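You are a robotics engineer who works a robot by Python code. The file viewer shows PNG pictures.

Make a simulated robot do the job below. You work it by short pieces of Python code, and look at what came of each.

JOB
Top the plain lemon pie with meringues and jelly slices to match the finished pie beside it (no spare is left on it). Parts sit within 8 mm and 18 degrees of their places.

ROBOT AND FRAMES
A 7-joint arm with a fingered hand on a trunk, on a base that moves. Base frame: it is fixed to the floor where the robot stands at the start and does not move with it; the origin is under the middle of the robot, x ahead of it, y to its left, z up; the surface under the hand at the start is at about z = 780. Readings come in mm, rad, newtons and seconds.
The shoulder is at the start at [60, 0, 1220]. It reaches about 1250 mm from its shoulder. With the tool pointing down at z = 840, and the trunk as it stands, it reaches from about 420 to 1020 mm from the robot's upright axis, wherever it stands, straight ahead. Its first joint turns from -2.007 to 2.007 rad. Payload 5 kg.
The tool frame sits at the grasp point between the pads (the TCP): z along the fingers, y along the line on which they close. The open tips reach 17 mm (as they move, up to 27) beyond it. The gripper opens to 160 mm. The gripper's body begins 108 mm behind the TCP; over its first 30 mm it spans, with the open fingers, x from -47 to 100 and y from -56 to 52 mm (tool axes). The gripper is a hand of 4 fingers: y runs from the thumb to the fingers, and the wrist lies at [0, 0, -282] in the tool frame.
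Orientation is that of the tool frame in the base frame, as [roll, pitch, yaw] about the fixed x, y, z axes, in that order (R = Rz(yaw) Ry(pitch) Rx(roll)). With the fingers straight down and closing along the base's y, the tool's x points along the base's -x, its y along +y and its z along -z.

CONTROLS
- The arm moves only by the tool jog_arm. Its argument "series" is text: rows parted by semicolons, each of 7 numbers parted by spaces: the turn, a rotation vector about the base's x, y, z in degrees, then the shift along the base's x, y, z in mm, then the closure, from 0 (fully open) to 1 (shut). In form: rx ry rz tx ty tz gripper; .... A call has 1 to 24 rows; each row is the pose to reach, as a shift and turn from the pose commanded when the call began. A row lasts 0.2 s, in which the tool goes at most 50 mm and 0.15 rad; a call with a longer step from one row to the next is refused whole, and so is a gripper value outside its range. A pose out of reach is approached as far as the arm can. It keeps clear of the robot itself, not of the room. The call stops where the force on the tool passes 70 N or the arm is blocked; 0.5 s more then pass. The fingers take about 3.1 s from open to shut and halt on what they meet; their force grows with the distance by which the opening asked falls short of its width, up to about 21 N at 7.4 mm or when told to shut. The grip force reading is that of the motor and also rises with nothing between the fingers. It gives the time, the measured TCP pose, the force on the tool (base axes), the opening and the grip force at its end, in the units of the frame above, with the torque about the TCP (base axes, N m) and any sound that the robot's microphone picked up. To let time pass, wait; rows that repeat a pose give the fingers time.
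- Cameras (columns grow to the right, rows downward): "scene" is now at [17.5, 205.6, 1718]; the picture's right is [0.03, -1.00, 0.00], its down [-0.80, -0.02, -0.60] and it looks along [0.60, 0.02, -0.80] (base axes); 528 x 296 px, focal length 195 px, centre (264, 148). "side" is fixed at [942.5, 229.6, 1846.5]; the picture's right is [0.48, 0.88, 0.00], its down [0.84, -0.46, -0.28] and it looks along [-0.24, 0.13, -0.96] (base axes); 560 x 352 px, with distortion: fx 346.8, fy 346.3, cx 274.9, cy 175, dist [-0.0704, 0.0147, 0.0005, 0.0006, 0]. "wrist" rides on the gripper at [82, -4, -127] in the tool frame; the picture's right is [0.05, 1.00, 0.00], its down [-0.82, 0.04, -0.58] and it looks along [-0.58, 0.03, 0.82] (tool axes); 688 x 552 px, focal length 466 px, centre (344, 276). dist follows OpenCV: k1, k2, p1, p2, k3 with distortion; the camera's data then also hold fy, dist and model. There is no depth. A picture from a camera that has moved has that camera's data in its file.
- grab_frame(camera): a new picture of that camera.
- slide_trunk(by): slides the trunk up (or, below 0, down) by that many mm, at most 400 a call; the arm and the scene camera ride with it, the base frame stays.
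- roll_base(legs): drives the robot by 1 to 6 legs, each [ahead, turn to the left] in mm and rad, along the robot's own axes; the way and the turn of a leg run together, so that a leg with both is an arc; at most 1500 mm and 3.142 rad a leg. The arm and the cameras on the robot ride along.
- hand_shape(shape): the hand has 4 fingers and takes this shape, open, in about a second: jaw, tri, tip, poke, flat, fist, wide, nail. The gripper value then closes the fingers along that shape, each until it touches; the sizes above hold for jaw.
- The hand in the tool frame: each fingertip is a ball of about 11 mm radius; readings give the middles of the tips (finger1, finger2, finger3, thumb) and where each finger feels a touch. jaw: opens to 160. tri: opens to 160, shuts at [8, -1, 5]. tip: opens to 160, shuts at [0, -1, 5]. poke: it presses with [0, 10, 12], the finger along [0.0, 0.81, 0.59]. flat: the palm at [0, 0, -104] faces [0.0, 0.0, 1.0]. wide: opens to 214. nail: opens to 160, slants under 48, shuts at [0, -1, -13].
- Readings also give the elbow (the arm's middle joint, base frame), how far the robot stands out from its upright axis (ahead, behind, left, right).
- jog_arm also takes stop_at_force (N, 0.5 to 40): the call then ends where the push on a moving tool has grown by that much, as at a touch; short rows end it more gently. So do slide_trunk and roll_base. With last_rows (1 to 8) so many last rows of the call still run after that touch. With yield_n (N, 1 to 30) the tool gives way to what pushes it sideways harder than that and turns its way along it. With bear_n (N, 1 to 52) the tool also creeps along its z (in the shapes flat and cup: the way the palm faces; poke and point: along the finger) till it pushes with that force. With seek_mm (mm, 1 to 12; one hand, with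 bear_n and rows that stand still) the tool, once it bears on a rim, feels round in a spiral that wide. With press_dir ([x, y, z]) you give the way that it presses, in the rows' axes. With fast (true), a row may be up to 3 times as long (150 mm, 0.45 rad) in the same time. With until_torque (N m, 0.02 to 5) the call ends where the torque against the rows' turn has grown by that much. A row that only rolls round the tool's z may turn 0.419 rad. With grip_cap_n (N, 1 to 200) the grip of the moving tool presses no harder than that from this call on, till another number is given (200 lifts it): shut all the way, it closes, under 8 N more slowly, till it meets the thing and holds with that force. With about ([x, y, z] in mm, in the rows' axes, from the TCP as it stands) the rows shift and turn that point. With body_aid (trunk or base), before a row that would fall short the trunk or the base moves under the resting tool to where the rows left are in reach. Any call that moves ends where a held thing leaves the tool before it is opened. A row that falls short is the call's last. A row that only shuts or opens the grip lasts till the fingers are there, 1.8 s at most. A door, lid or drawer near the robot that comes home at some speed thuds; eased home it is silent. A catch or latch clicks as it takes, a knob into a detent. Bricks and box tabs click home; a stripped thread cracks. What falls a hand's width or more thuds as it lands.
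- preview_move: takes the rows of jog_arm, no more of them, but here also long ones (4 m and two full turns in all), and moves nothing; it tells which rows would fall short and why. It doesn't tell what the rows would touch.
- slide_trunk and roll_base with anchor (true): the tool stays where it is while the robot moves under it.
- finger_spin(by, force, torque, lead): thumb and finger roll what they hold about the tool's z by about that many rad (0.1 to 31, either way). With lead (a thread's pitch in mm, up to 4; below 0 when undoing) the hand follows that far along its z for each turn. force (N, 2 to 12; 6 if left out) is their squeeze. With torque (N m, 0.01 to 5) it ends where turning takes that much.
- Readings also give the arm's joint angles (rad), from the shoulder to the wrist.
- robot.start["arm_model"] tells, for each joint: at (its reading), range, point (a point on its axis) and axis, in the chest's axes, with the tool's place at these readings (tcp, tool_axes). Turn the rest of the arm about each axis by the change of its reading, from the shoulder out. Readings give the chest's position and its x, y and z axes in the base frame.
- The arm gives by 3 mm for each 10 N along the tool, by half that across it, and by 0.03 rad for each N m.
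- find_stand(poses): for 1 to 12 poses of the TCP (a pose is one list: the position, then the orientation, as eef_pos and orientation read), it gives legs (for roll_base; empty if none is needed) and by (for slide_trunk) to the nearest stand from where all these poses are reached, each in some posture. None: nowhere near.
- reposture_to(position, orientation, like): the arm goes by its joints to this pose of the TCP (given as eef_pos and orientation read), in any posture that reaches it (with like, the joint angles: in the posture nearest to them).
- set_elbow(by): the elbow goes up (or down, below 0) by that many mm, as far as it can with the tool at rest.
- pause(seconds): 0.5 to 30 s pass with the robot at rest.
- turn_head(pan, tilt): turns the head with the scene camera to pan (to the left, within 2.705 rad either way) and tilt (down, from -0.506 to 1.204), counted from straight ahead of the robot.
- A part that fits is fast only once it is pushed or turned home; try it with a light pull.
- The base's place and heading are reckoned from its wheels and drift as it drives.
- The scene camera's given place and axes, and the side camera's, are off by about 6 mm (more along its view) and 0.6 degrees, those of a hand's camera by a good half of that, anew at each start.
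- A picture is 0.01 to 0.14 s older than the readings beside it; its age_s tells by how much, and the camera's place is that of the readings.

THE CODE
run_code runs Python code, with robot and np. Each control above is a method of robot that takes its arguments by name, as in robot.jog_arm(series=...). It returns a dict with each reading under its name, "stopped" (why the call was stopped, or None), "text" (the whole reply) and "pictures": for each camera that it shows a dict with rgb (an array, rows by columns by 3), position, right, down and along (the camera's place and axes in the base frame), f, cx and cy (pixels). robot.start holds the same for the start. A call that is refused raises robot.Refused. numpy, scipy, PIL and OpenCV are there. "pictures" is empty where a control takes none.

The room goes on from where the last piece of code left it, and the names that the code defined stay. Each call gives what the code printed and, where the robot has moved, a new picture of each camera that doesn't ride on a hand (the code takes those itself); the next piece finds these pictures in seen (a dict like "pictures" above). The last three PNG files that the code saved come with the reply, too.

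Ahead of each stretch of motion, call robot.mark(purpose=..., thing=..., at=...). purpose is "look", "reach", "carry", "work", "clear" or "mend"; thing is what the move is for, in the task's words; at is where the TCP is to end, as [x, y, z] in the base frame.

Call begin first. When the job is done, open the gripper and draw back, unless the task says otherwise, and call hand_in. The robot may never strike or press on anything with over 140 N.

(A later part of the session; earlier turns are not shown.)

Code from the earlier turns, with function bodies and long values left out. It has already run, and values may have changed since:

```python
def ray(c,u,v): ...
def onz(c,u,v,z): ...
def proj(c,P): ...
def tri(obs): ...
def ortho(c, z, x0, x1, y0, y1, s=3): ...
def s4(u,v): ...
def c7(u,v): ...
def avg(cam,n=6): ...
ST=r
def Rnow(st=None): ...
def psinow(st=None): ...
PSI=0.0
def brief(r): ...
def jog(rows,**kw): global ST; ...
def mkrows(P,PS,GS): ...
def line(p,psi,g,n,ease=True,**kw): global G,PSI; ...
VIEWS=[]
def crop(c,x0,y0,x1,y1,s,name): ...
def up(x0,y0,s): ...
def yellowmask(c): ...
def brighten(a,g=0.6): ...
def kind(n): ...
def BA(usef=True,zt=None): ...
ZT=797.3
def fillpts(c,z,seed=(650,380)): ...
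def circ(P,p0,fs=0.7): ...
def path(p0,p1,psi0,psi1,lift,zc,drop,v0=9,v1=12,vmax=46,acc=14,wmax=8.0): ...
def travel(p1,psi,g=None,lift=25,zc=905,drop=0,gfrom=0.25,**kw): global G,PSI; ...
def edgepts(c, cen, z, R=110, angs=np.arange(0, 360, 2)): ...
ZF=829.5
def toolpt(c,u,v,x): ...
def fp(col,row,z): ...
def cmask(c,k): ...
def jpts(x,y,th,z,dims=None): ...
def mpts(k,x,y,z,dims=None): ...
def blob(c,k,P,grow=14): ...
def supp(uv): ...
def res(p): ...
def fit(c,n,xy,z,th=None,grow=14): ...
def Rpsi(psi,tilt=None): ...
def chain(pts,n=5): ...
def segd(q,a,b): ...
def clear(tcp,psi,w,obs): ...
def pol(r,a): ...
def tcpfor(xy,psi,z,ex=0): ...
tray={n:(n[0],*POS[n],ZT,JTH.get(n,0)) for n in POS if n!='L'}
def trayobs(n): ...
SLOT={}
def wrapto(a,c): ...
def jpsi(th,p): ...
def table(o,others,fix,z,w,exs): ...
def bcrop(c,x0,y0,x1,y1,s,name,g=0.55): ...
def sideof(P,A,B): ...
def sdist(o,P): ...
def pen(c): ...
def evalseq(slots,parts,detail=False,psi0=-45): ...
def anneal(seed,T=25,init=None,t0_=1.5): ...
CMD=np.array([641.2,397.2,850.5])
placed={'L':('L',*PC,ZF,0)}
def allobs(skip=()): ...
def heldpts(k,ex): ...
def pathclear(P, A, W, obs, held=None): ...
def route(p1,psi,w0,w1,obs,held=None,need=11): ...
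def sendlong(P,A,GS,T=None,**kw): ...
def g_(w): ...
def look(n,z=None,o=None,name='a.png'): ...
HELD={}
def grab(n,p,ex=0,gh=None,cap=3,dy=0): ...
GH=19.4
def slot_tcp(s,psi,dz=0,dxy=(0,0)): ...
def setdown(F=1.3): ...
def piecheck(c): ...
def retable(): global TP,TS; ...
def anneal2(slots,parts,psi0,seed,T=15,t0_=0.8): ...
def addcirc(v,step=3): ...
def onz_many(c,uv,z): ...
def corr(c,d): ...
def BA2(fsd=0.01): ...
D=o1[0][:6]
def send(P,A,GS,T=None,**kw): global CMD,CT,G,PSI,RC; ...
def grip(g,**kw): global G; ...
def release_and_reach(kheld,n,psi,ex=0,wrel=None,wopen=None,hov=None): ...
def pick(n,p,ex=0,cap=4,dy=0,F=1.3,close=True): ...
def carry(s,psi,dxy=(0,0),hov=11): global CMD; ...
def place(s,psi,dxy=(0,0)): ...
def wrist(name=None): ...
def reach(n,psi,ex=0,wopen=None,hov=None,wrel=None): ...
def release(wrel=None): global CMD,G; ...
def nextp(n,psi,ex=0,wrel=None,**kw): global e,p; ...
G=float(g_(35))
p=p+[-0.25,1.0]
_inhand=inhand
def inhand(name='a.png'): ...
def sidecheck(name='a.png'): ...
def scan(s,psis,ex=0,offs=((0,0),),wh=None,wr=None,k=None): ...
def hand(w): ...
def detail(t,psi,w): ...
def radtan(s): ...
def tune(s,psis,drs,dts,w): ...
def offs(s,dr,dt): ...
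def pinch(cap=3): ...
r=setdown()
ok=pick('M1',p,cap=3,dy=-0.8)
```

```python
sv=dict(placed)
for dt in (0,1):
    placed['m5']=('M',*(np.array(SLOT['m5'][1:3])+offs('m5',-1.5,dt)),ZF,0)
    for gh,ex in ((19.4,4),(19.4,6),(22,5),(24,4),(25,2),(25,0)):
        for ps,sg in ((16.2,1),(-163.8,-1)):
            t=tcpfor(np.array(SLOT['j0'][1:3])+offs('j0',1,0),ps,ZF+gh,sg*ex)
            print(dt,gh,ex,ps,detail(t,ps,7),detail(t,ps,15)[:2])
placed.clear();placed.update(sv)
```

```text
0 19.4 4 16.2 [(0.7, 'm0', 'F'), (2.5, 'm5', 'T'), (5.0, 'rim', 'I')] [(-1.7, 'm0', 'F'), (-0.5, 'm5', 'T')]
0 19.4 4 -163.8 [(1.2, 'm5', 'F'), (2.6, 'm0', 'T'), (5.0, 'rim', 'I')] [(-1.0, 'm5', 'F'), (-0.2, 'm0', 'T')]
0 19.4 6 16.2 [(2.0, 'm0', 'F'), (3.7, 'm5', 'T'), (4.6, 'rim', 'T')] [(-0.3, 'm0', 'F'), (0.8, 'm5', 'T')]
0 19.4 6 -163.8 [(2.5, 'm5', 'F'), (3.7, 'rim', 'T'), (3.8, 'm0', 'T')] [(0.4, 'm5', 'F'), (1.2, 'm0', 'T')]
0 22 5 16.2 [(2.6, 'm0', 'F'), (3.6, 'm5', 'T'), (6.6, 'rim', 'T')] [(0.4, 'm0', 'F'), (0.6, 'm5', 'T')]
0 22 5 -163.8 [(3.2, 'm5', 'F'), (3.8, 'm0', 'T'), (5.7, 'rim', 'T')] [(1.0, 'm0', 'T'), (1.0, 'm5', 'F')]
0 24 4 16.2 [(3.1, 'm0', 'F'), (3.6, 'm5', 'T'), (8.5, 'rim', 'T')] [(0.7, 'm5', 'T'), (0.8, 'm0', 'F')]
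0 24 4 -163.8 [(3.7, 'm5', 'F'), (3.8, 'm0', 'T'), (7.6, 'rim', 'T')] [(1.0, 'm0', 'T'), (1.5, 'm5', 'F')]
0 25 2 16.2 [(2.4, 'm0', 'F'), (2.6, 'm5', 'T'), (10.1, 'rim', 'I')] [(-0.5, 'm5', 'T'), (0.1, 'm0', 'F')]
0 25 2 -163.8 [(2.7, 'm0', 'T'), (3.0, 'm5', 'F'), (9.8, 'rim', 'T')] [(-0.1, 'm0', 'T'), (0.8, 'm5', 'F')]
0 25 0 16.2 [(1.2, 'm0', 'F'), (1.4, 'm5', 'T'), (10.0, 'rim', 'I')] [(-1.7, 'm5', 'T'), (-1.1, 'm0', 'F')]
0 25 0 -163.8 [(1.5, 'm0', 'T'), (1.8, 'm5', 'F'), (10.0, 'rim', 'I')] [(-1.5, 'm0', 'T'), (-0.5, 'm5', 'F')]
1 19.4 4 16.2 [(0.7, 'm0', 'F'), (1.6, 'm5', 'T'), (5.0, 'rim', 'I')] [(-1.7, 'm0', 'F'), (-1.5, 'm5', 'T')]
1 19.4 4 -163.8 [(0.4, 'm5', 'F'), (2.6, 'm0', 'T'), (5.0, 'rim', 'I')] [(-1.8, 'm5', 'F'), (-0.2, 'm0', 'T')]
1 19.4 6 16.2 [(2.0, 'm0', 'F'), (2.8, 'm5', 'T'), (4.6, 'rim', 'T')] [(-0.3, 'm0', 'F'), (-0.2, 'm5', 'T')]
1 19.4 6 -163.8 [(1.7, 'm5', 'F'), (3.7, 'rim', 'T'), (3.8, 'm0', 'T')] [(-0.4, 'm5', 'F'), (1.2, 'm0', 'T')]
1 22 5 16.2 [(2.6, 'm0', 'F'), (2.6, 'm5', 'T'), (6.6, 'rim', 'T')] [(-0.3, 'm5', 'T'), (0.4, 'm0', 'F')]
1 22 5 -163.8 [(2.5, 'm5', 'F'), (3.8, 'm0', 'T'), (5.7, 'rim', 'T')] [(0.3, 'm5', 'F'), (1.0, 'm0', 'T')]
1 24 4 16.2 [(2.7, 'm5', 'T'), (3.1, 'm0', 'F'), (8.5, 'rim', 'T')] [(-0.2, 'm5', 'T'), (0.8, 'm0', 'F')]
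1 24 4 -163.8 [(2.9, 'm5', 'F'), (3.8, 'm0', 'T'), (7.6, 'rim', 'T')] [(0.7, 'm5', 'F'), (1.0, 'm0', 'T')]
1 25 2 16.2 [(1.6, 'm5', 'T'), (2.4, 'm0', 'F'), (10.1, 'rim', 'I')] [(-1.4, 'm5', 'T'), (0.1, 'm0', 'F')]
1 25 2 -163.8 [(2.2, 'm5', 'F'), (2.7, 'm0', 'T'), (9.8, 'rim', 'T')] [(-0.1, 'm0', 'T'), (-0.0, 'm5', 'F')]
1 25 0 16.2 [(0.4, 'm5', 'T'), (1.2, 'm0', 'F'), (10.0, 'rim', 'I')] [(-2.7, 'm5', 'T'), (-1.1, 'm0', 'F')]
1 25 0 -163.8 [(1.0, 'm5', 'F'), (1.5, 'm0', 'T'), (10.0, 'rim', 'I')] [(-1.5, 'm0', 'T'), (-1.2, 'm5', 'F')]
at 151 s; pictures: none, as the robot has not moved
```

```python
HELD['off']=np.array([-0.6,1.1])
if place('m5',4,offs('m5',-1.5,0.3)):
    nextp('J6',39,ex=5.5,wrel=40.5,wopen=21)
```

```text
place clearance [3.7 4.5] [1.  4.5]
route (20, 905, 25, np.float64(11.6)) rows 10
t 154.0 pos [724.9, 378.3, 859.4] ori [3.14, -0.001, -3.076] F [-0.2, 0.1, 0.1] w 35.1 gf 3.3 stop None
   tips [[29.6, 111.1, -3.4], [0.0, 27.1, 6.3], [-30.3, 111.3, -3.9], [0.7, -29.9, 4.0]] q [-0.304, 0.997, 0.33, 1.477, -0.414, 0.737, -0.836] [('touch', [None, [-0.7, 17.9, 5.7], None, [-0.9, -18.2, 4.3]])]
   err [ 2.37  0.38 -0.8 ] rot [ 0.09  0.06 -0.24]
t 155.9 pos [723.0, 378.0, 849.8] ori [3.14, -0.001, -3.076] F [-0.4, 0.2, 0.9] w 35.2 gf 2.7 stop stopped in row 6: the force on the tool changed by as much as was asked; the commanded pose now lies on the row's line, as far along as the tool got
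   tips [[29.6, 111.1, -3.4], [0.0, 27.1, 6.3], [-30.3, 111.3, -3.9], [0.7, -29.9, 4.0]] q [-0.309, 1.011, 0.323, 1.478, -0.417, 0.719, -0.831] [('touch', [None, [0.3, 18.3, 6.1], None, [-0.1, -23.0, 9.1]])]
   err [0.47 0.08 0.  ] rot [ 0.09  0.06 -0.24]
set down: TCP 0.599999999999909 mm over the planned height
t 157.1 pos [722.7, 378.7, 850.7] ori [3.138, -0.001, -3.076] F [0.3, -0.7, -0.3] w 38.8 gf 0.0 stop None
   tips [[30.2, 116.9, -9.0], [-0.3, 30.4, 6.3], [-30.1, 117.6, -7.8], [-0.3, -33.0, 4.2]] q [-0.307, 1.009, 0.325, 1.482, -0.417, 0.719, -0.831] []
view 56 pic-reading [-1.1  -1.44 -0.6 ]
pick clearance [46.2 17.1]
route (45, 885, 0, np.float64(13.6)) rows 10
t 159.6 pos [900.5, 150.9, 839.6] ori [3.142, 0.001, -2.459] F [0.5, 0.2, -0.9] w 21.0 gf 0.1 stop None
   tips [[30.0, 122.5, -12.5], [0.0, 20.5, 5.2], [-29.2, 122.6, -11.9], [0.6, -22.7, 4.2]] q [0.061, 1.204, 0.476, 1.119, -0.559, 0.939, -1.777] []
   err [-2.56  0.83 -1.1 ] rot [ 0.02 -0.06  0.11]
view 57 pic-reading [-0.07 -0.24 -0.15]
fit J6 [900.72 148.5   45.57] rms 0.7 shift [1.12 2.9 ]
at 160 s; pictures: scene, side, b.png, a.png
```

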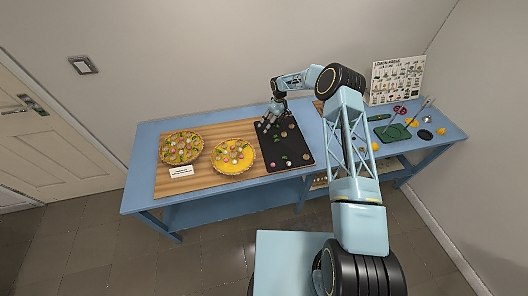

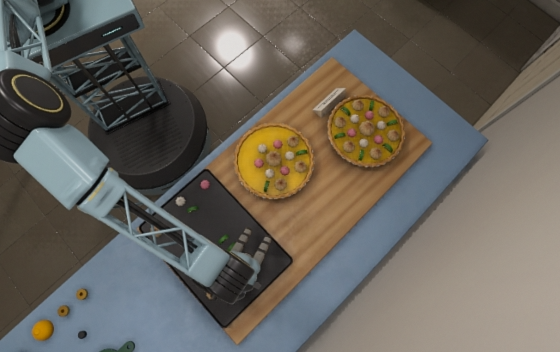

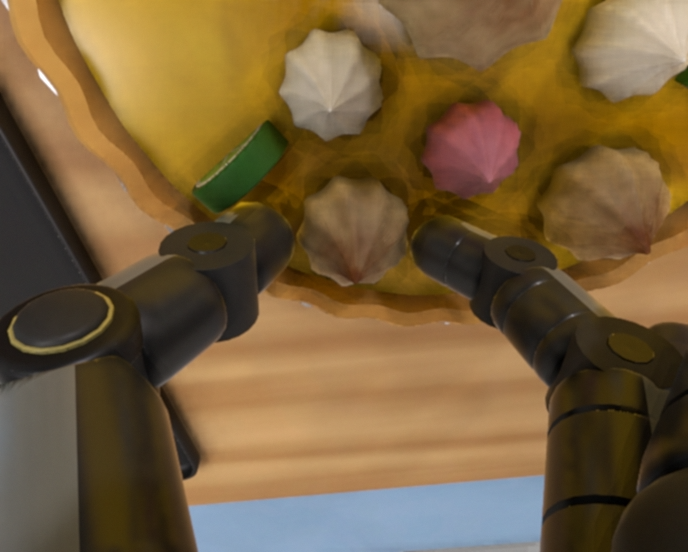

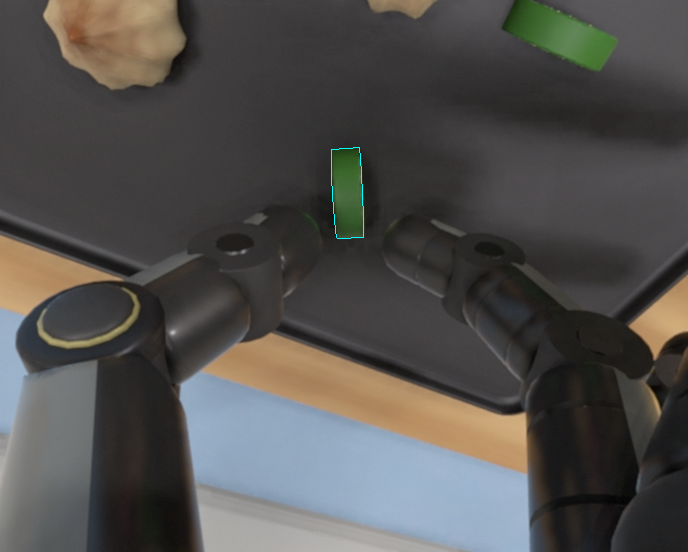

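```python
def descend_to(n,p,ex,gh,dy=-0.3,tilt=None):
    p=np.array(p,float);p[:2]-=(np.array(ST['eef_pos'])-CMD)[:2]*0.7
    psi=wrapto(p[2],PSI);tray[n]=('J',p[0],p[1],ZT,p[2])
    t=tcpfor(p[:2],psi,ZT+gh,ex); t[:2]+=dy*Rpsi(psi).as_matrix()[:2,1]
    print('clearance',np.round(clear(t,psi,160*(1-G),allobs((n,))),1))
    zs=[z for z in t[2]+np.array([24,19,14,9.5,5.5,2,0]) if z<CMD[2]-2]
    r=send([[t[0],t[1],z] for z in zs],[psi]*len(zs),[G]*len(zs),stop_at_force=1.3)
    HELD.clear();HELD.update(n=n,ex=ex,gh=gh)
    return not r['stopped']
if descend_to('J6',p,5.5,22):
    ok=pinch(3)
bcrop(VIEWS[-1],230,130,460,320,4,'b.png',0.6)
```

```text
clearance [41.6 19.9]
t 161.1 pos [906.2, 152.8, 817.9] ori [3.141, 0.001, -2.345] F [0.8, 0.1, 0.1] w 19.5 gf 0.0 stop None
   tips [[30.4, 125.1, -15.7], [0.9, 22.0, 6.7], [-29.2, 122.6, -11.9], [-0.6, -21.8, 4.9]] q [0.059, 1.246, 0.49, 1.082, -0.586, 0.941, -1.885] []
   err [ 0.92  0.14 -1.4 ] rot [ 0.06 -0.02  0.07]
t 162.2 pos [906.3, 152.5, 817.4] ori [3.141, 0.001, -2.345] F [-0.3, 0.1, 0.7] w 5.7 gf 3.3 stop None
   tips [[29.7, 118.2, -10.7], [0.2, 14.3, 5.8], [-30.0, 120.2, -9.3], [-0.1, -15.7, 4.1]] q [0.059, 1.246, 0.49, 1.082, -0.586, 0.941, -1.885] [('touch', [None, [-0.3, 5.5, 5.8], None, [0.0, -4.8, 4.7]])]
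view 58 pic-reading [-1.1   0.04  2.01]
in hand: offset (unturned axes) [-1.42  2.36] turn 4.188333883372778 rms 2.9
pinch ok True
at 162 s; pictures: scene, side, c.png, b.png
```

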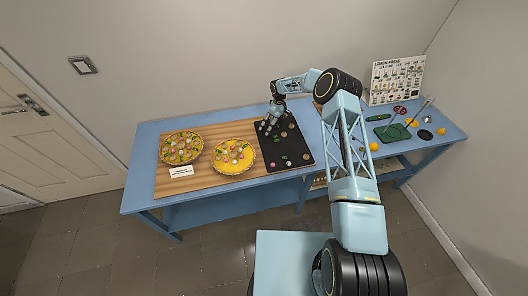

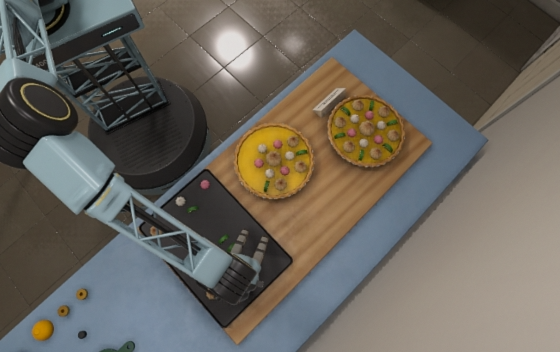

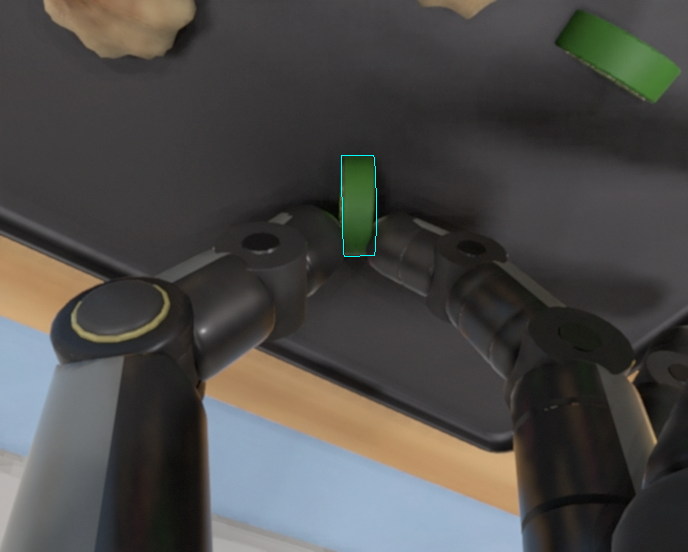

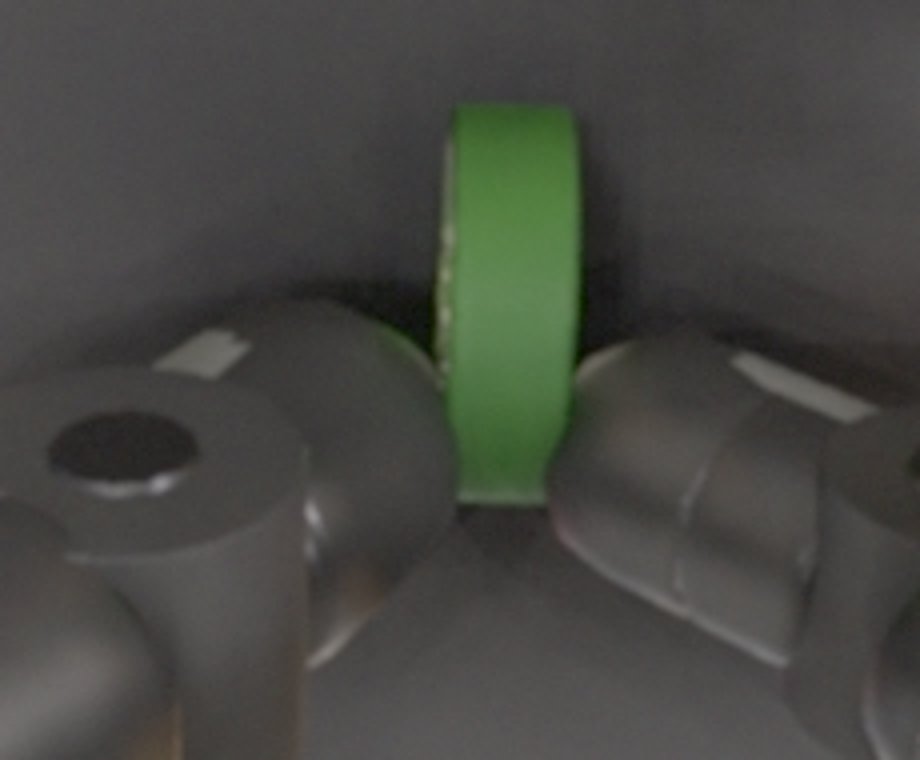

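```python
HELD['off']=np.array([-1.4,1.9]);HELD['dth']=2.5
c=corr(VIEWS[56],D)
c['position']=c['position']+(c['cmd']+c['tcp_pic']-2*c['tcp'])/3
bcrop(VIEWS[56],180,10,688,330,3,'a.png',0.7)
print(piecheck(c))
for s,uv in dict(m0=(645,252),s0=(487,176),s5=(331,107),m5=(353,284)).items():
    print(s,onz(c,*uv,ZF+(36.9 if s[0]=='m' else 28.9))[:2],np.array(placed[s][1:3]),np.array(SLOT[s][1:3]))
print(fit(c,'J',placed['j5'][1:3],ZF,placed['j5'][4])[:2],placed['j5'])
```

```text
(array([641.07, 398.14, 111.31]), 20)
m0 [702.19 457.48] [698.19 456.76] [699.51 459.04]
s0 [688.31 409.56] [690.  409.6] [687.93 411.21]
s5 [675.04 365.72] [675.5 363.5] [676.13 363.14]
m5 [722.8  377.24] [721.95 377.68] [723.33 377.03]
(array([705.86, 335.57, 310.73]), 7.0630827491770285) ('J', np.float64(704.275780186705), np.float64(336.1453291124689), 829.5, 316.2)
at 162 s; pictures: a.png
```

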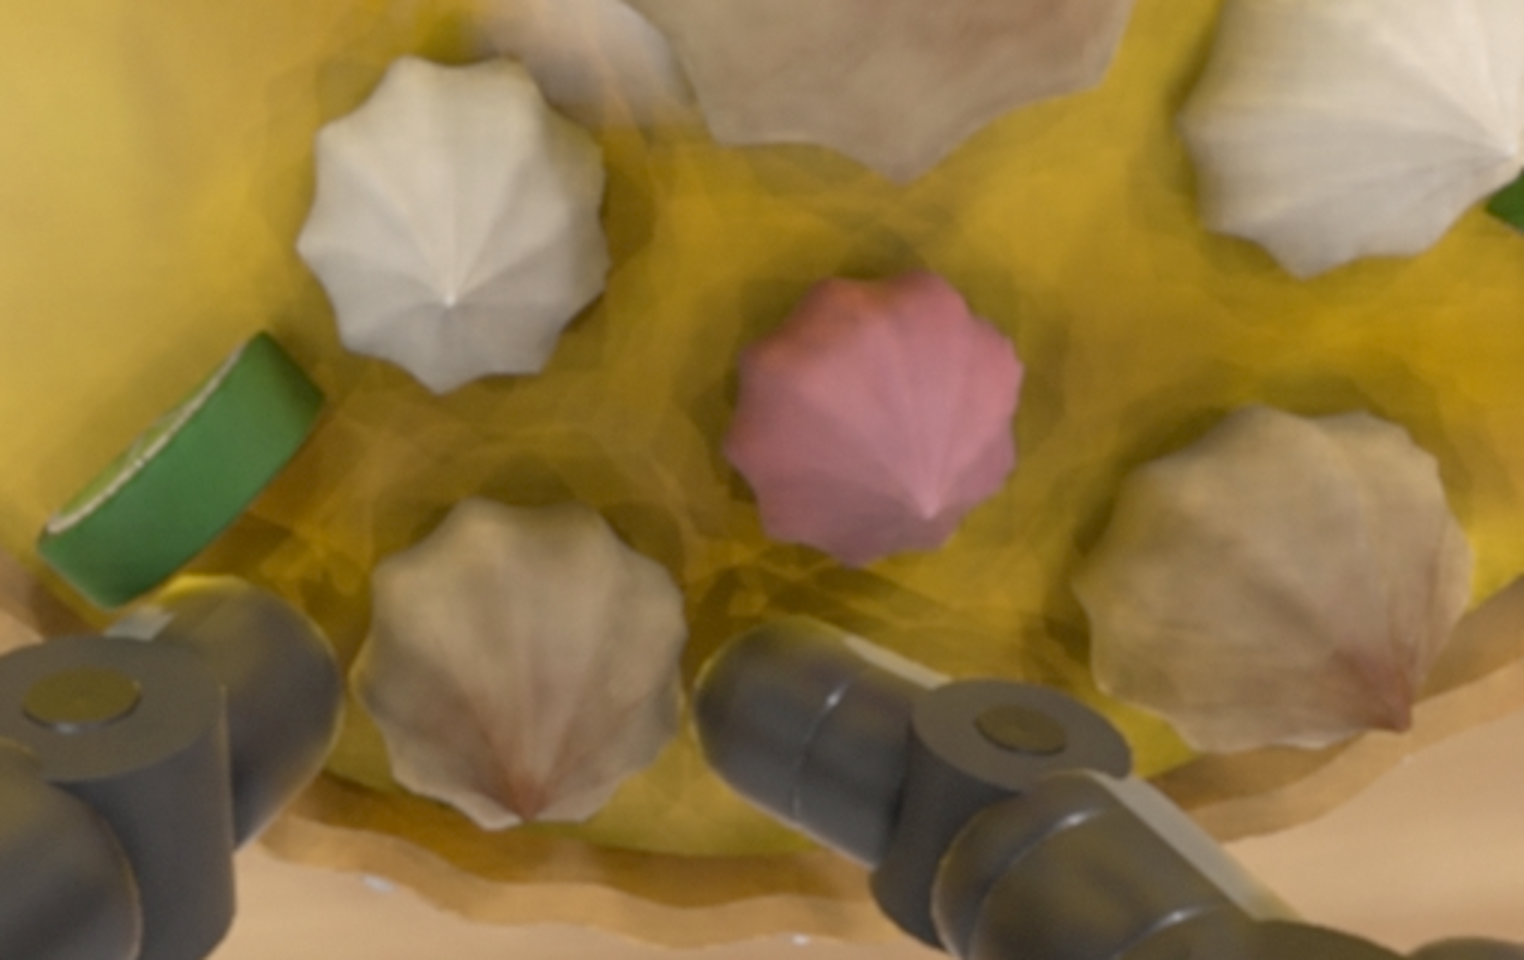

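```python
def ringfit(c,U,pts,z):
    P=np.array([onz(c,*U(*q),z)[:2] for q in pts]);return circ(P,[*P.mean(0),18],1.0)
U=up(180,10,3)
print('m0',ringfit(c,U,[(1260,405),(1365,413),(1440,470),(1472,560),(1075,585),(1095,690),(1200,750),(1135,465)],ZF+9))
print('s0',ringfit(c,U,[(830,280),(920,272),(1020,365),(1012,470),(945,548),(855,567),(765,535),(725,445),(743,345)],ZF+7))
print('m5',ringfit(c,U,[(470,500),(580,503),(680,595),(678,715),(595,815),(490,828),(395,780),(352,685),(372,575)],ZF+9))
print('s5',ringfit(c,U,[(405,57),(515,60),(602,150),(607,275),(540,370),(440,393),(342,345),(297,243),(318,125)],ZF+7))
print('j5',[onz(c,*U(*q),ZF)[:2] for q in ((263,332),(327,397),(38,545))])
placed['m0']=('M',700.0,456.8,ZF,0);placed['m5']=('M',722.6,377.4,ZF,0);placed['s0']=('P',688.8,409.6,ZF,0)
def tunej(s,psi,drs,dts,dps,w=15):
    rad,tan=radtan(s);out=[]
    for dr in drs:
        for dt in dts:
            for dp in dps:
                ps=wrapto(SLOT[s][4],psi)-HELD['dth']+dp
                d=detail(slot_tcp(s,ps,0,dr*rad+dt*tan),ps,w);out.append((d[0][0],dr,dt,dp,d))
    for o in sorted(out,key=lambda o:-o[0])[:6]: print(o)
    print('nominal',[o for o in out if o[1:4]==(0,0,0)])
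tunej('j0',16,(0,1),(-2,-1,0,1),(-3,0,3))
```

```text
m0 [701.89 457.68  21.15]
s0 [689.82 410.54  15.95]
m5 [722.41 378.32  21.41]
s5 [675.71 365.43  15.57]
j5 [array([689.58, 346.51]), array([695.75, 353.49]), array([716.92, 321.41])]
(0.1, 1, 0, 3, [(0.1, 'm5', 'T'), (0.5, 'm0', 'F'), (3.3, 'rim', 'T')])
(-0.1, 1, 1, 0, [(-0.1, 'm5', 'T'), (0.9, 'm0', 'F'), (4.1, 'rim', 'F')])
(-0.1, 1, 1, 3, [(-0.1, 'm0', 'F'), (0.8, 'm5', 'T'), (3.5, 'rim', 'T')])
(-0.5, 1, -1, 3, [(-0.5, 'm5', 'T'), (1.0, 'm0', 'F'), (3.1, 'rim', 'T')])
(-0.6, 0, 0, 3, [(-0.6, 'm5', 'T'), (-0.2, 'm0', 'F'), (4.2, 'rim', 'T')])
(-0.7, 0, 1, 3, [(-0.7, 'm0', 'F'), (0.1, 'm5', 'T'), (4.4, 'rim', 'T')])
nominal [(-1.5, 0, 0, 0, [(-1.5, 'm5', 'T'), (0.7, 'm0', 'F'), (5.1, 'rim', 'T')])]
at 162 s; pictures: none, as the robot has not moved
```

```python
placed['m0']=('M',701.0,457.0,ZF,0);placed['m5']=('M',722.0,377.6,ZF,0);placed['s0']=('P',689.1,409.8,ZF,0)
tunej('j0',16,(1,),(-2,-1,0,1),(-3,0,3,5),7)
HELD['dth']=0.0   # the slice then stands 2.5 deg off radial, which evens out the room
r=carry('j0',16,offs('j0',1,-0.5),hov=16)
wrist('a.png');print(HELD)
```

```text
(2.4, 1, 1, 0, [(2.4, 'm0', 'F'), (2.9, 'm5', 'T'), (4.9, 'rim', 'F')])
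(2.3, 1, -1, 3, [(2.3, 'm5', 'T'), (2.7, 'm0', 'F'), (3.9, 'rim', 'T')])
(2.2, 1, -2, 5, [(2.2, 'm5', 'T'), (2.6, 'm0', 'F'), (3.3, 'rim', 'T')])
(2.2, 1, 0, 0, [(2.2, 'm5', 'T'), (3.0, 'm0', 'F'), (4.7, 'rim', 'T')])
(2.2, 1, 1, -3, [(2.2, 'm5', 'T'), (3.2, 'm0', 'F'), (4.3, 'rim', 'F')])
(2.1, 1, -1, 5, [(2.1, 'm0', 'F'), (2.9, 'm5', 'T'), (3.4, 'rim', 'T')])
nominal []
place clearance [2.2 6.2] [-1.2  6.2]
route (20, 885, 25, np.float64(11.6)) rows 11
t 165.1 pos [731.7, 422.4, 866.4] ori [3.141, 0.001, -2.859] F [-0.3, 0.1, 0.0] w 6.3 gf 3.0 stop None
   tips [[30.1, 110.3, -4.8], [0.2, 14.3, 5.8], [-29.9, 110.2, -5.3], [-0.1, -15.7, 4.1]] q [-0.33, 1.045, 0.382, 1.375, -0.463, 0.81, -0.993] [('touch', [None, [0.3, 5.4, 6.6], None, [0.1, -4.7, 3.8]])]
   err [-1.58 -0.84  0.06] rot [ 0.05 -0.05 -0.01]
view 59 pic-reading [-0.17  0.38 -1.77]
{'n': 'J6', 'ex': 5.5, 'gh': np.float64(20.840000000000032), 'off': array([-1.4,  1.9]), 'dth': 0.0, 'rms': 2.935039801936673, 's': 'j0', 'dxy': array([ 1.1, -0.2])}
at 165 s; pictures: scene, side, a.png
```

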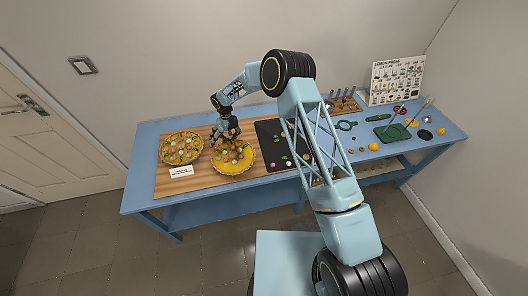

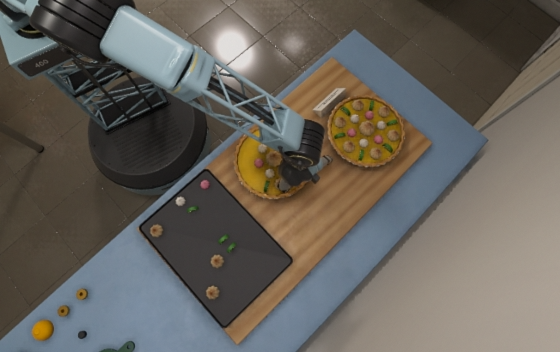

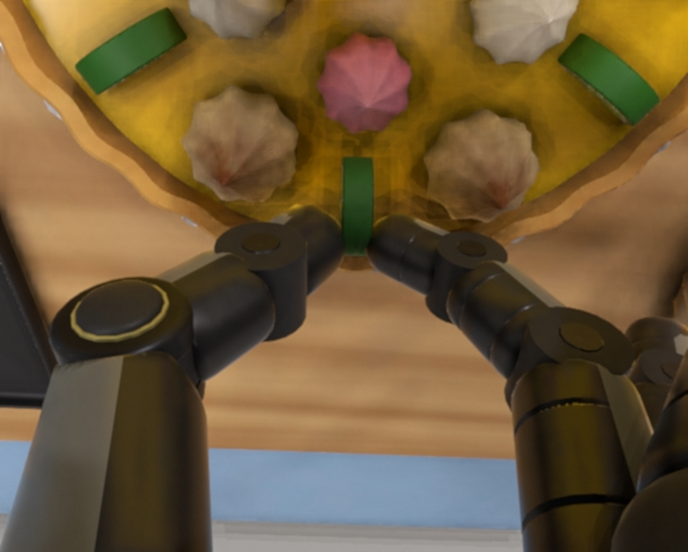

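```python
c=corr(VIEWS[-1],D);I_=lambda u,v:(u,v)
a=ringfit(c,I_,[(232,86),(267,95),(294,125),(296,168),(260,201),(228,201),(195,178),(184,141),(200,104)],ZF+9)
b=ringfit(c,I_,[(484,110),(520,120),(538,163),(522,200),(488,220),(455,217),(428,192),(424,157),(446,125)],ZF+9)
s_=ringfit(c,I_,[(361,33),(394,42),(411,72),(403,106),(378,129),(352,132),(328,113),(318,80),(332,46)],ZF+7)
print(a,b,s_,piecheck(c),'tcp',c['tcp'],'cmd',CMD)
sv=dict(placed);placed['m5']=('M',*a[:2],ZF,0);placed['m0']=('M',*b[:2],ZF,0)
t=np.r_[c['tcp'][:2],ZF+HELD['gh']];rad,tan=radtan('j0')
for dr in (0,1,1.6):
    for dt in (-1,0,1): print(dr,dt,detail(t+np.r_[dr*rad+dt*tan,0],PSI,6.5))
print('target-now',slot_tcp('j0',PSI,0,HELD['dxy'])[:2]-CMD[:2])
placed.clear();placed.update(sv)
```

```text
[721.38 378.27  20.14] [701.24 458.68  20.35] [688.55 410.73  14.96] (array([639.84, 398.79, 111.96]), 21) tcp [731.7 422.4 866.4] cmd [732.96 423.07 866.36]
0 -1 [(0.2, 'm5', 'T'), (2.9, 'm0', 'F'), (5.4, 'rim', 'T')]
0 0 [(1.0, 'm5', 'T'), (2.3, 'm0', 'F'), (5.6, 'rim', 'T')]
0 1 [(1.7, 'm0', 'F'), (1.7, 'm5', 'T'), (5.7, 'rim', 'T')]
1 -1 [(0.9, 'm5', 'T'), (3.5, 'm0', 'F'), (4.5, 'rim', 'T')]
1 0 [(1.6, 'm5', 'T'), (2.9, 'm0', 'F'), (4.7, 'rim', 'T')]
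1 1 [(2.3, 'm0', 'F'), (2.3, 'm5', 'T'), (4.9, 'rim', 'T')]
1.6 -1 [(1.3, 'm5', 'T'), (3.9, 'm0', 'F'), (4.0, 'rim', 'T')]
1.6 0 [(2.0, 'm5', 'T'), (3.3, 'm0', 'F'), (4.2, 'rim', 'T')]
1.6 1 [(2.7, 'm0', 'F'), (2.7, 'm5', 'T'), (4.3, 'rim', 'T')]
target-now [0.32 0.17]
at 165 s; pictures: none, as the robot has not moved
```

```python
HELD['dxy']=HELD['dxy']+offs('j0',0.4,0.7)
r=setdown(); wrist('a.png')
```

```text
t 166.9 pos [734.4, 423.1, 851.8] ori [3.14, 0.0, -2.856] F [-0.6, 0.5, 1.0] w 6.7 gf 2.9 stop stopped in row 7: the force on the tool changed by as much as was asked; the commanded pose now lies on the row's line, as far along as the tool got
   tips [[30.1, 110.3, -4.8], [0.2, 14.3, 5.8], [-29.9, 110.2, -5.3], [-0.1, -15.7, 4.1]] q [-0.333, 1.066, 0.377, 1.365, -0.466, 0.798, -0.993] [('touch', [None, [0.4, 5.4, 5.9], None, [-0.5, -5.7, 4.1]])]
   err [ 0.93 -0.92  0.  ] rot [0.09 0.03 0.16]
set down: TCP 1.4599999999999227 mm over the planned height
view 60 pic-reading [-0.88 -1.1  -1.86]
at 167 s; pictures: scene, side, a.png
```

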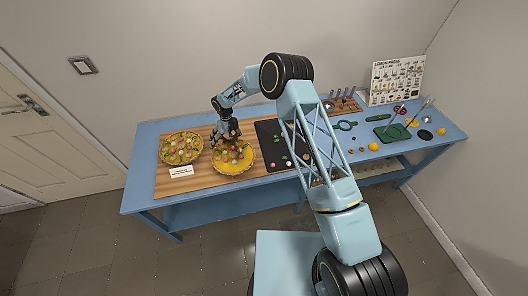

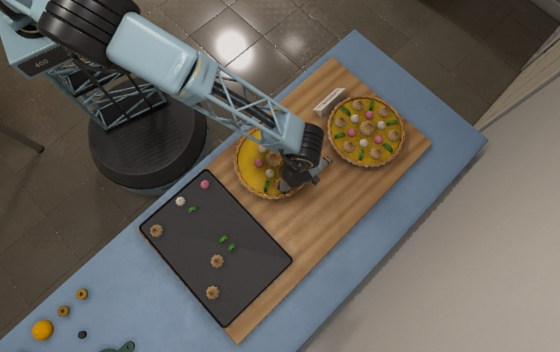

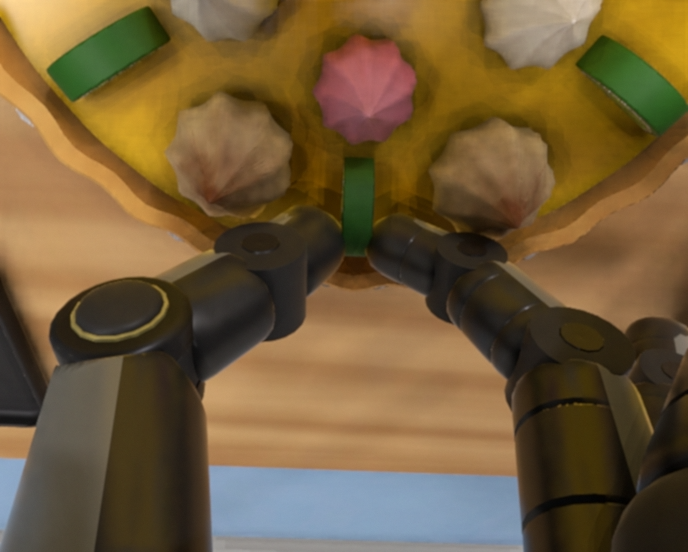

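```python
cc=corr(VIEWS[21],D);q,e,_=fit(cc,'J2',tray['J2'][1:3],ZT,77);print(q,e)
tray['J2']=('J',q[0],q[1],ZT,q[2])
nextp('J2',77,ex=0,wrel=15.5,wopen=21)
```

```text
[654.45 106.31  80.6 ] 0.8433978256551541
t 168.6 pos [734.3, 423.8, 851.7] ori [-3.141, 0.001, -2.86] F [-0.1, -0.7, 1.3] w 14.1 gf 0.0 stop None
   tips [[29.6, 123.9, -13.9], [-0.1, 18.0, 7.2], [-30.3, 123.6, -14.1], [-0.3, -20.1, 3.7]] q [-0.333, 1.066, 0.377, 1.363, -0.466, 0.798, -0.993] []
view 61 pic-reading [-0.78 -0.76 -0.69]
pick clearance [ 5.4 10.3]
route (32, 925, 0, np.float64(15.3)) rows 12
t 171.5 pos [651.8, 106.2, 841.7] ori [-3.136, 0.0, -1.735] F [1.0, 0.7, 0.1] w 18.1 gf 0.1 stop None
   tips [[29.6, 123.9, -13.9], [-0.6, 21.2, 6.0], [-29.6, 125.2, -14.8], [-0.2, -23.6, 4.7]] q [0.236, 0.888, 0.52, 1.958, -0.873, 0.529, -2.068] []
   err [-1.37 -0.32  1.  ] rot [-0.05 -0.32 -0.  ]
view 62 pic-reading [-1.14 -1.27 -0.04]
fit J2 [654.05 108.29  80.51] rms 0.9 shift [-0.4   1.99]
at 171 s; pictures: scene, side, b.png, a.png
```

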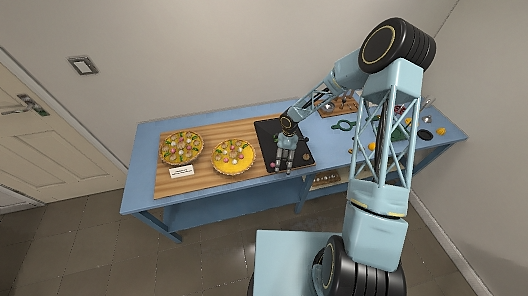

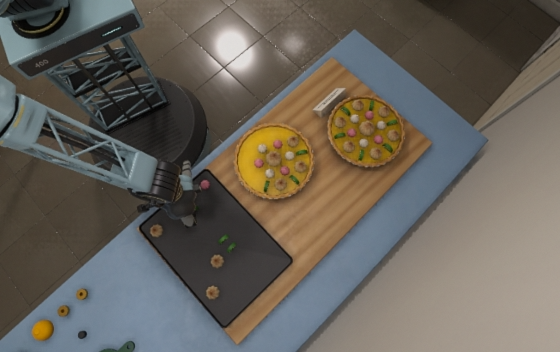

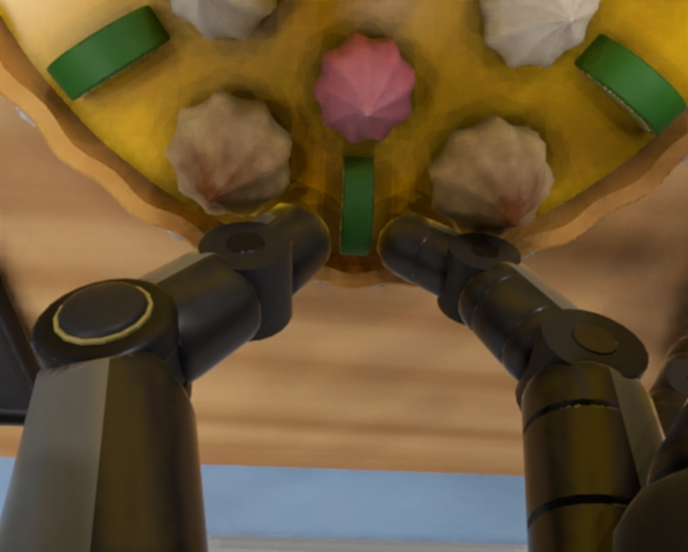

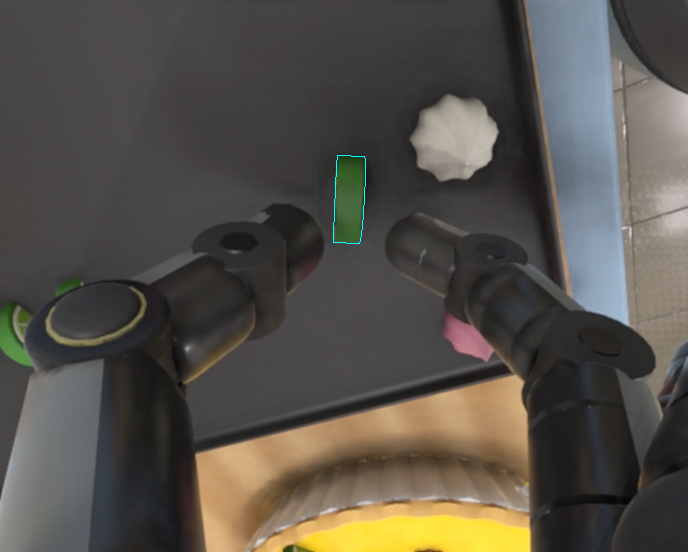

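```python
if descend_to('J2',p,0,21.5):
    if pinch(3):
        HELD['off']=np.clip(HELD['off'],[-2,0],[2,1.8]);HELD['dth']=float(np.clip(HELD['dth'],-2,2))
        if place('j3',16):
            nextp('M3',-30,wrel=17.5)
```

```text
clearance [ 8.1 11.5]
t 173.1 pos [653.2, 107.7, 817.9] ori [-3.136, -0.002, -1.735] F [0.0, 0.2, 0.6] w 18.1 gf 0.0 stop None
   tips [[29.6, 123.9, -13.9], [-0.6, 21.2, 6.0], [-29.6, 125.2, -14.8], [-0.2, -23.6, 4.7]] q [0.208, 0.925, 0.487, 1.943, -0.897, 0.503, -2.044] []
   err [-0.63 -0.93 -0.9 ] rot [-0.17 -0.3   0.09]
t 174.4 pos [653.3, 107.8, 818.3] ori [-3.136, -0.002, -1.735] F [0.0, 0.8, 0.0] w 5.2 gf 3.4 stop None
   tips [[29.3, 118.7, -8.9], [-0.4, 13.6, 6.4], [-30.2, 115.7, -7.1], [0.2, -16.2, 3.3]] q [0.208, 0.925, 0.487, 1.943, -0.897, 0.503, -2.044] [('touch', [None, [0.5, 4.6, 6.4], None, [-0.1, -4.4, 5.1]])]
view 63 pic-reading [-0.62  0.25 -0.82]
in hand: offset (unturned axes) [0.47 1.35] turn 0.7081619407120598 rms 1.3
pinch ok True
place clearance [9.8 5.8] [8.8 5.8]
route (20, 885, 12, np.float64(11.7)) rows 12
t 177.5 pos [555.9, 372.9, 860.0] ori [3.141, -0.004, -2.866] F [0.5, -1.1, -0.1] w 5.2 gf 3.5 stop None
   tips [[29.6, 109.6, -4.6], [-0.4, 13.6, 6.4], [-30.6, 110.3, -3.5], [0.2, -16.2, 3.3]] q [-0.414, 0.817, 0.291, 1.909, -0.464, 0.483, -0.813] [('touch', [None, [0.4, 5.2, 6.9], None, [0.0, -4.8, 4.5]])]
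   err [ 0.92  0.37 -1.62] rot [-0.03  0.23  0.3 ]
t 179.5 pos [555.9, 373.3, 849.6] ori [3.141, -0.003, -2.873] F [-0.5, -1.2, 2.0] w 5.9 gf 3.6 stop stopped in row 6: the force on the tool changed by as much as was asked; the commanded pose now lies on the row's line, as far along as the tool got
   tips [[29.6, 109.6, -4.6], [-0.4, 13.6, 6.4], [-30.6, 110.3, -3.5], [0.2, -16.2, 3.3]] q [-0.424, 0.834, 0.279, 1.906, -0.468, 0.468, -0.801] [('touch', [None, [-0.3, 5.8, 6.3], None, [-0.5, -5.1, 4.6]])]
   err [0.92 0.77 0.  ] rot [-0.01  0.17 -0.1 ]
set down: TCP -1.0149999999999864 mm over the planned height
t 181.1 pos [553.7, 372.3, 849.8] ori [3.141, -0.003, -2.873] F [0.3, 0.9, 0.1] w 18.6 gf 0.0 stop None
   tips [[29.6, 109.6, -4.6], [0.0, 18.4, 6.7], [-30.6, 110.3, -3.5], [0.3, -23.6, 4.1]] q [-0.424, 0.833, 0.279, 1.909, -0.468, 0.464, -0.799] []
view 64 pic-reading [ 0.13 -0.32 -1.23]
pick clearance [13.5 38.7]
route (45, 905, 0, np.float64(16.3)) rows 12
t 184.0 pos [832.8, 107.0, 838.2] ori [3.138, 0.002, 2.613] F [-0.3, -0.1, 0.5] w 47.4 gf 0.1 stop None
   tips [[30.4, 124.8, -15.0], [0.7, 33.7, 6.3], [-29.5, 121.9, -12.5], [0.0, -37.6, 3.4]] q [-0.023, 1.031, 0.182, 1.417, -0.236, 0.712, -0.747] []
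   err [ 2.56  1.   -2.5 ] rot [ 0.12 -0.2  -0.29]
view 65 pic-reading [0.1  0.19 0.55]
fit M3 [829.73 105.6 ] rms 1.2 shift [0.14 0.73]
at 184 s; pictures: scene, side, c.png, b.png, a.png
```

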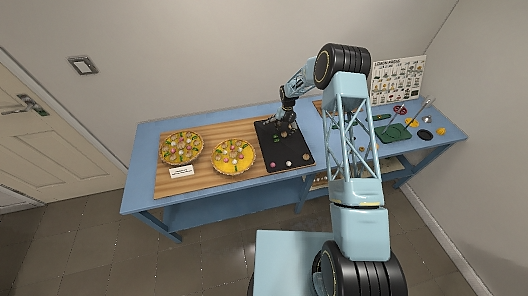

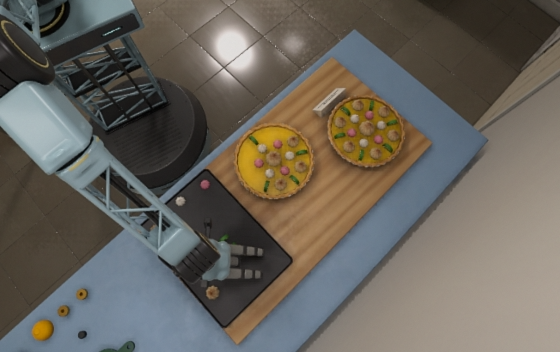

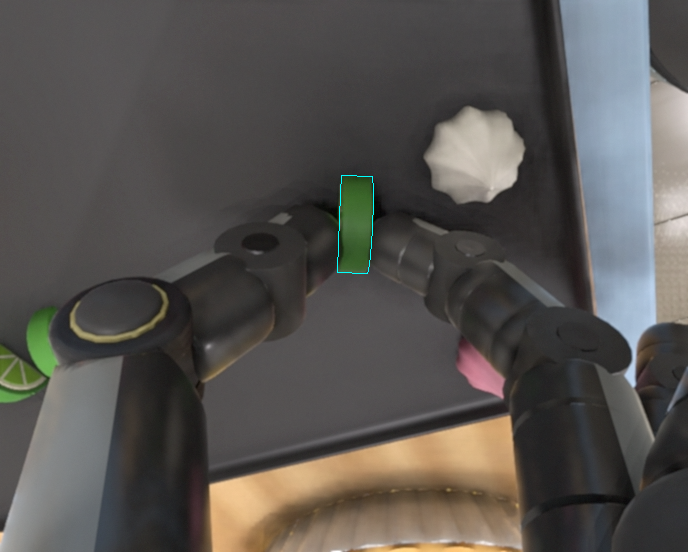

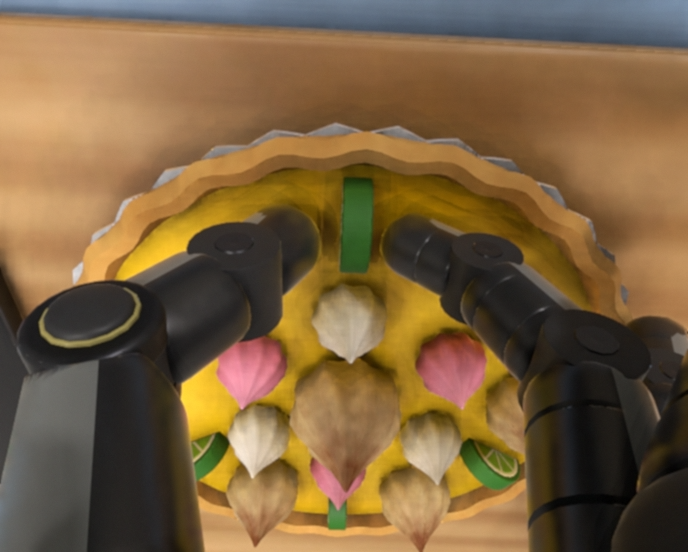

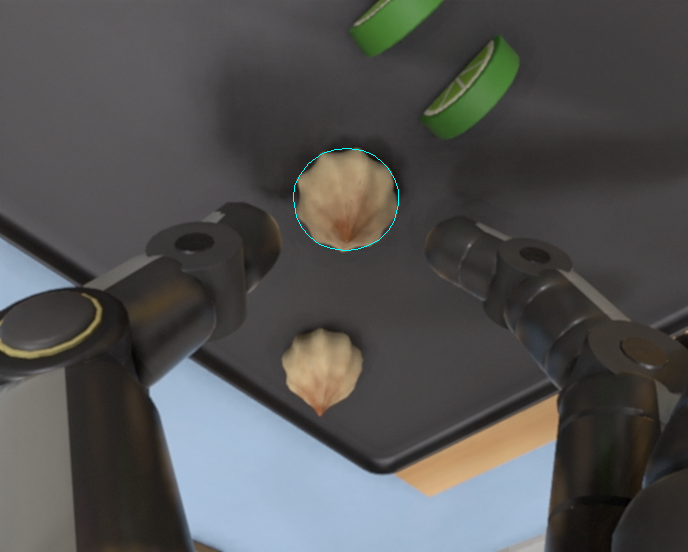

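```python
def soft(p): return np.array(p)+0.35*(np.array(ST['eef_pos'])-CMD)[:2]
c=corr(VIEWS[64],D);print(fit(c,'J',placed['j3'][1:3],ZF,placed['j3'][4])[:2],placed['j3'],piecheck(c))
ok=pick('M3',soft(p),cap=3,dy=-0.8)
if ok: tune('m2',range(-42,-18),(0,-1.5),(-1,0,1),40)
```

```text
(array([554.68, 373.56, 199.33]), 3.8060479760926635) ('J', np.float64(555.4140088175905), np.float64(372.70928711552824), 829.5, 196.2) (array([640.2 , 398.16, 111.6 ]), 66)
clearance [12.6 39.9]
t 186.0 pos [827.6, 104.3, 817.3] ori [3.139, 0.005, 2.614] F [-0.8, 0.2, 0.7] w 48.2 gf 0.0 stop stopped in row 8: the force on the tool changed by as much as was asked; the commanded pose now lies on the row's line, as far along as the tool got
   tips [[30.4, 124.8, -15.0], [0.7, 33.7, 6.3], [-29.5, 121.9, -12.5], [0.0, -37.6, 3.4]] q [-0.026, 1.056, 0.173, 1.424, -0.241, 0.679, -0.742] [('touch', [None, None, None, [3.6, -40.4, 19.0]])]
   err [-1.31 -1.07  0.  ] rot [-0.02 -0.32 -0.23]
touch at 0.6 over plan
t 187.3 pos [827.6, 104.4, 817.4] ori [3.139, 0.005, 2.614] F [-0.5, -1.2, 0.7] w 34.5 gf 2.9 stop None
   tips [[29.1, 118.9, -10.6], [-0.1, 26.2, 5.6], [-29.9, 118.4, -8.2], [-0.5, -29.6, 4.3]] q [-0.026, 1.056, 0.175, 1.424, -0.241, 0.679, -0.742] [('touch', [None, [1.2, 17.5, 6.2], None, [-0.1, -23.5, 8.8]])]
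view 66 pic-reading [ 1.39  0.69 -0.14]
in hand: offset (unturned axes) [2.11 0.31] turn 0 rms 1.7
pinch ok True
(0, -1) -25 [(2.6, 'j3', 'T'), (2.7, 'rim', 'T'), (5.1, 'm1', 'I')]
(0, 0) -26 [(2.0, 'rim', 'T'), (2.3, 'j3', 'T'), (3.8, 'm1', 'I')]
(0, 1) -26 [(1.6, 'j3', 'T'), (1.7, 'rim', 'T'), (3.0, 'm1', 'I')]
(-1.5, -1) -28 [(2.7, 'rim', 'T'), (3.1, 'j3', 'T'), (4.5, 'm1', 'I')]
(-1.5, 0) -28 [(2.4, 'j3', 'T'), (2.5, 'rim', 'T'), (3.8, 'm1', 'I')]
(-1.5, 1) -29 [(1.8, 'rim', 'T'), (2.1, 'j3', 'T'), (2.9, 'm1', 'I')]
at 187 s; pictures: scene, side, c.png
```

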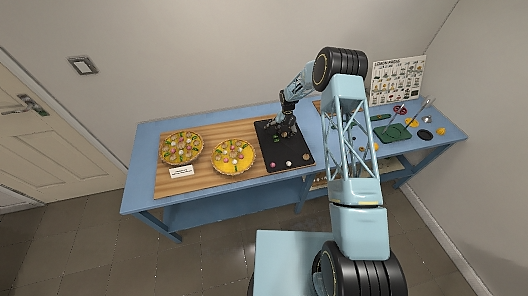

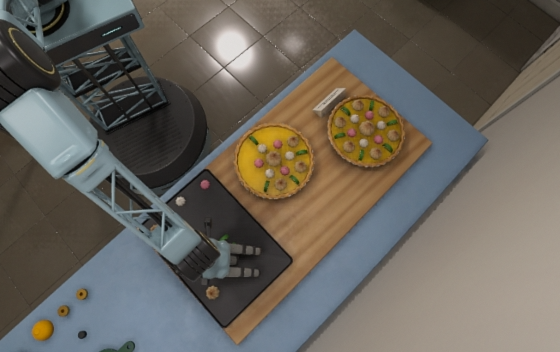

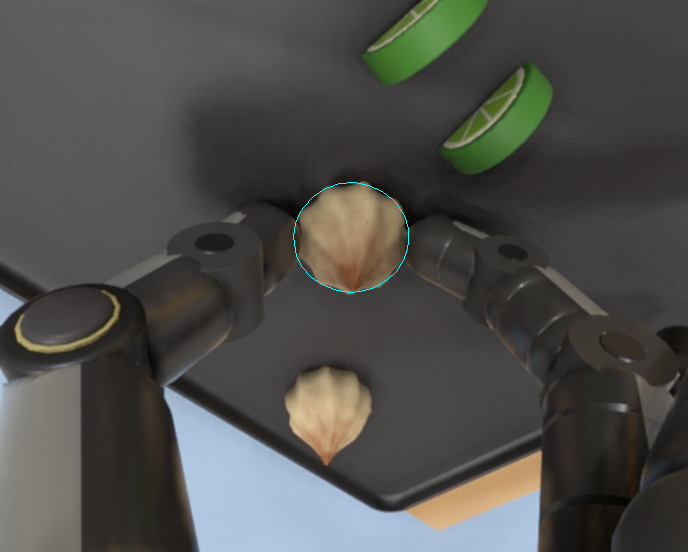

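```python
HELD['off']=np.array([1.5,0.8])
if place('m2',-27.5,offs('m2',-1.5,-0.5)):
    for ps in range(-70,-20,5): print(ps,np.round(clear(tcpfor(tray['M6'][1:3],ps,ZT+GH),ps,46,allobs(('M6',))),1),end=' ')
    nextp('M6',-45,wrel=40.5,wopen=46)
```

```text
place clearance [3.6 3.9] [0.6 3.9]
route (20, 885, 40, np.float64(13.5)) rows 13
t 190.6 pos [558.0, 418.1, 862.9] ori [-3.136, 0.0, 2.662] F [-0.2, 0.5, 0.5] w 33.2 gf 2.8 stop None
   tips [[30.3, 110.2, -5.1], [-0.1, 26.2, 5.6], [-29.5, 110.8, -4.2], [-0.5, -29.6, 4.3]] q [-0.592, 0.826, 0.141, 1.829, -0.22, 0.504, -0.209] [('touch', [None, [0.8, 19.2, 5.5], None, [-1.0, -19.6, 4.8]])]
   err [ 0.06 -0.93  2.35] rot [-0.28  0.15  0.02]
t 192.4 pos [557.5, 419.8, 848.6] ori [-3.141, 0.001, 2.663] F [-0.1, -0.6, 1.2] w 33.6 gf 3.1 stop stopped in row 6: the force on the tool changed by as much as was asked; the commanded pose now lies on the row's line, as far along as the tool got
   tips [[30.3, 110.2, -5.1], [-0.1, 26.2, 5.6], [-29.5, 110.8, -4.2], [-0.5, -29.6, 4.3]] q [-0.597, 0.848, 0.136, 1.822, -0.223, 0.487, -0.206] [('touch', [None, [1.1, 20.6, 8.5], None, [-0.7, -19.6, 6.5]])]
   err [-0.44  0.77  0.  ] rot [-0.06 -0.04  0.08]
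set down: TCP -0.9499999999999318 mm over the planned height
-70 [ 1.7 11.6] -65 [ 2.1 18.6] -60 [ 2.7 27. ] -55 [ 3.5 36. ] -50 [ 4.7 45.2] -45 [ 6.  54.5] -40 [ 4.4 62.3] -35 [ 2.  61.9] -30 [-0.2 53.5] -25 [-2.  44.3] t 194.1 pos [559.5, 419.0, 849.3] ori [-3.141, 0.001, 2.663] F [0.0, 1.0, -0.2] w 38.6 gf 0.1 stop None
   tips [[30.4, 123.0, -14.3], [-0.2, 30.1, 6.8], [-30.2, 124.1, -13.9], [0.3, -33.0, 3.9]] q [-0.595, 0.848, 0.138, 1.82, -0.223, 0.49, -0.206] []
view 67 pic-reading [-3.51  1.12 -0.34]
pick clearance [ 6.  54.5]
route (32, 905, 0, np.float64(12.3)) rows 14
t 197.4 pos [665.9, -18.4, 841.7] ori [3.138, 0.001, 2.357] F [0.9, 0.0, 0.2] w 43.2 gf 0.0 stop None
   tips [[30.2, 124.2, -13.8], [-0.3, 33.2, 7.2], [-30.1, 121.6, -12.3], [0.2, -35.3, 4.5]] q [0.127, 0.813, 0.124, 1.946, -0.23, 0.394, -0.616] []
   err [ 2.58 -1.62  1.  ] rot [ 0.11 -0.19  0.05]
view 68 pic-reading [-0.88  0.19  1.54]
fit M6 [663.67 -18.06] rms 1.2 shift [ 1.27 -0.36]
at 197 s; pictures: scene, side, b.png, a.png
```

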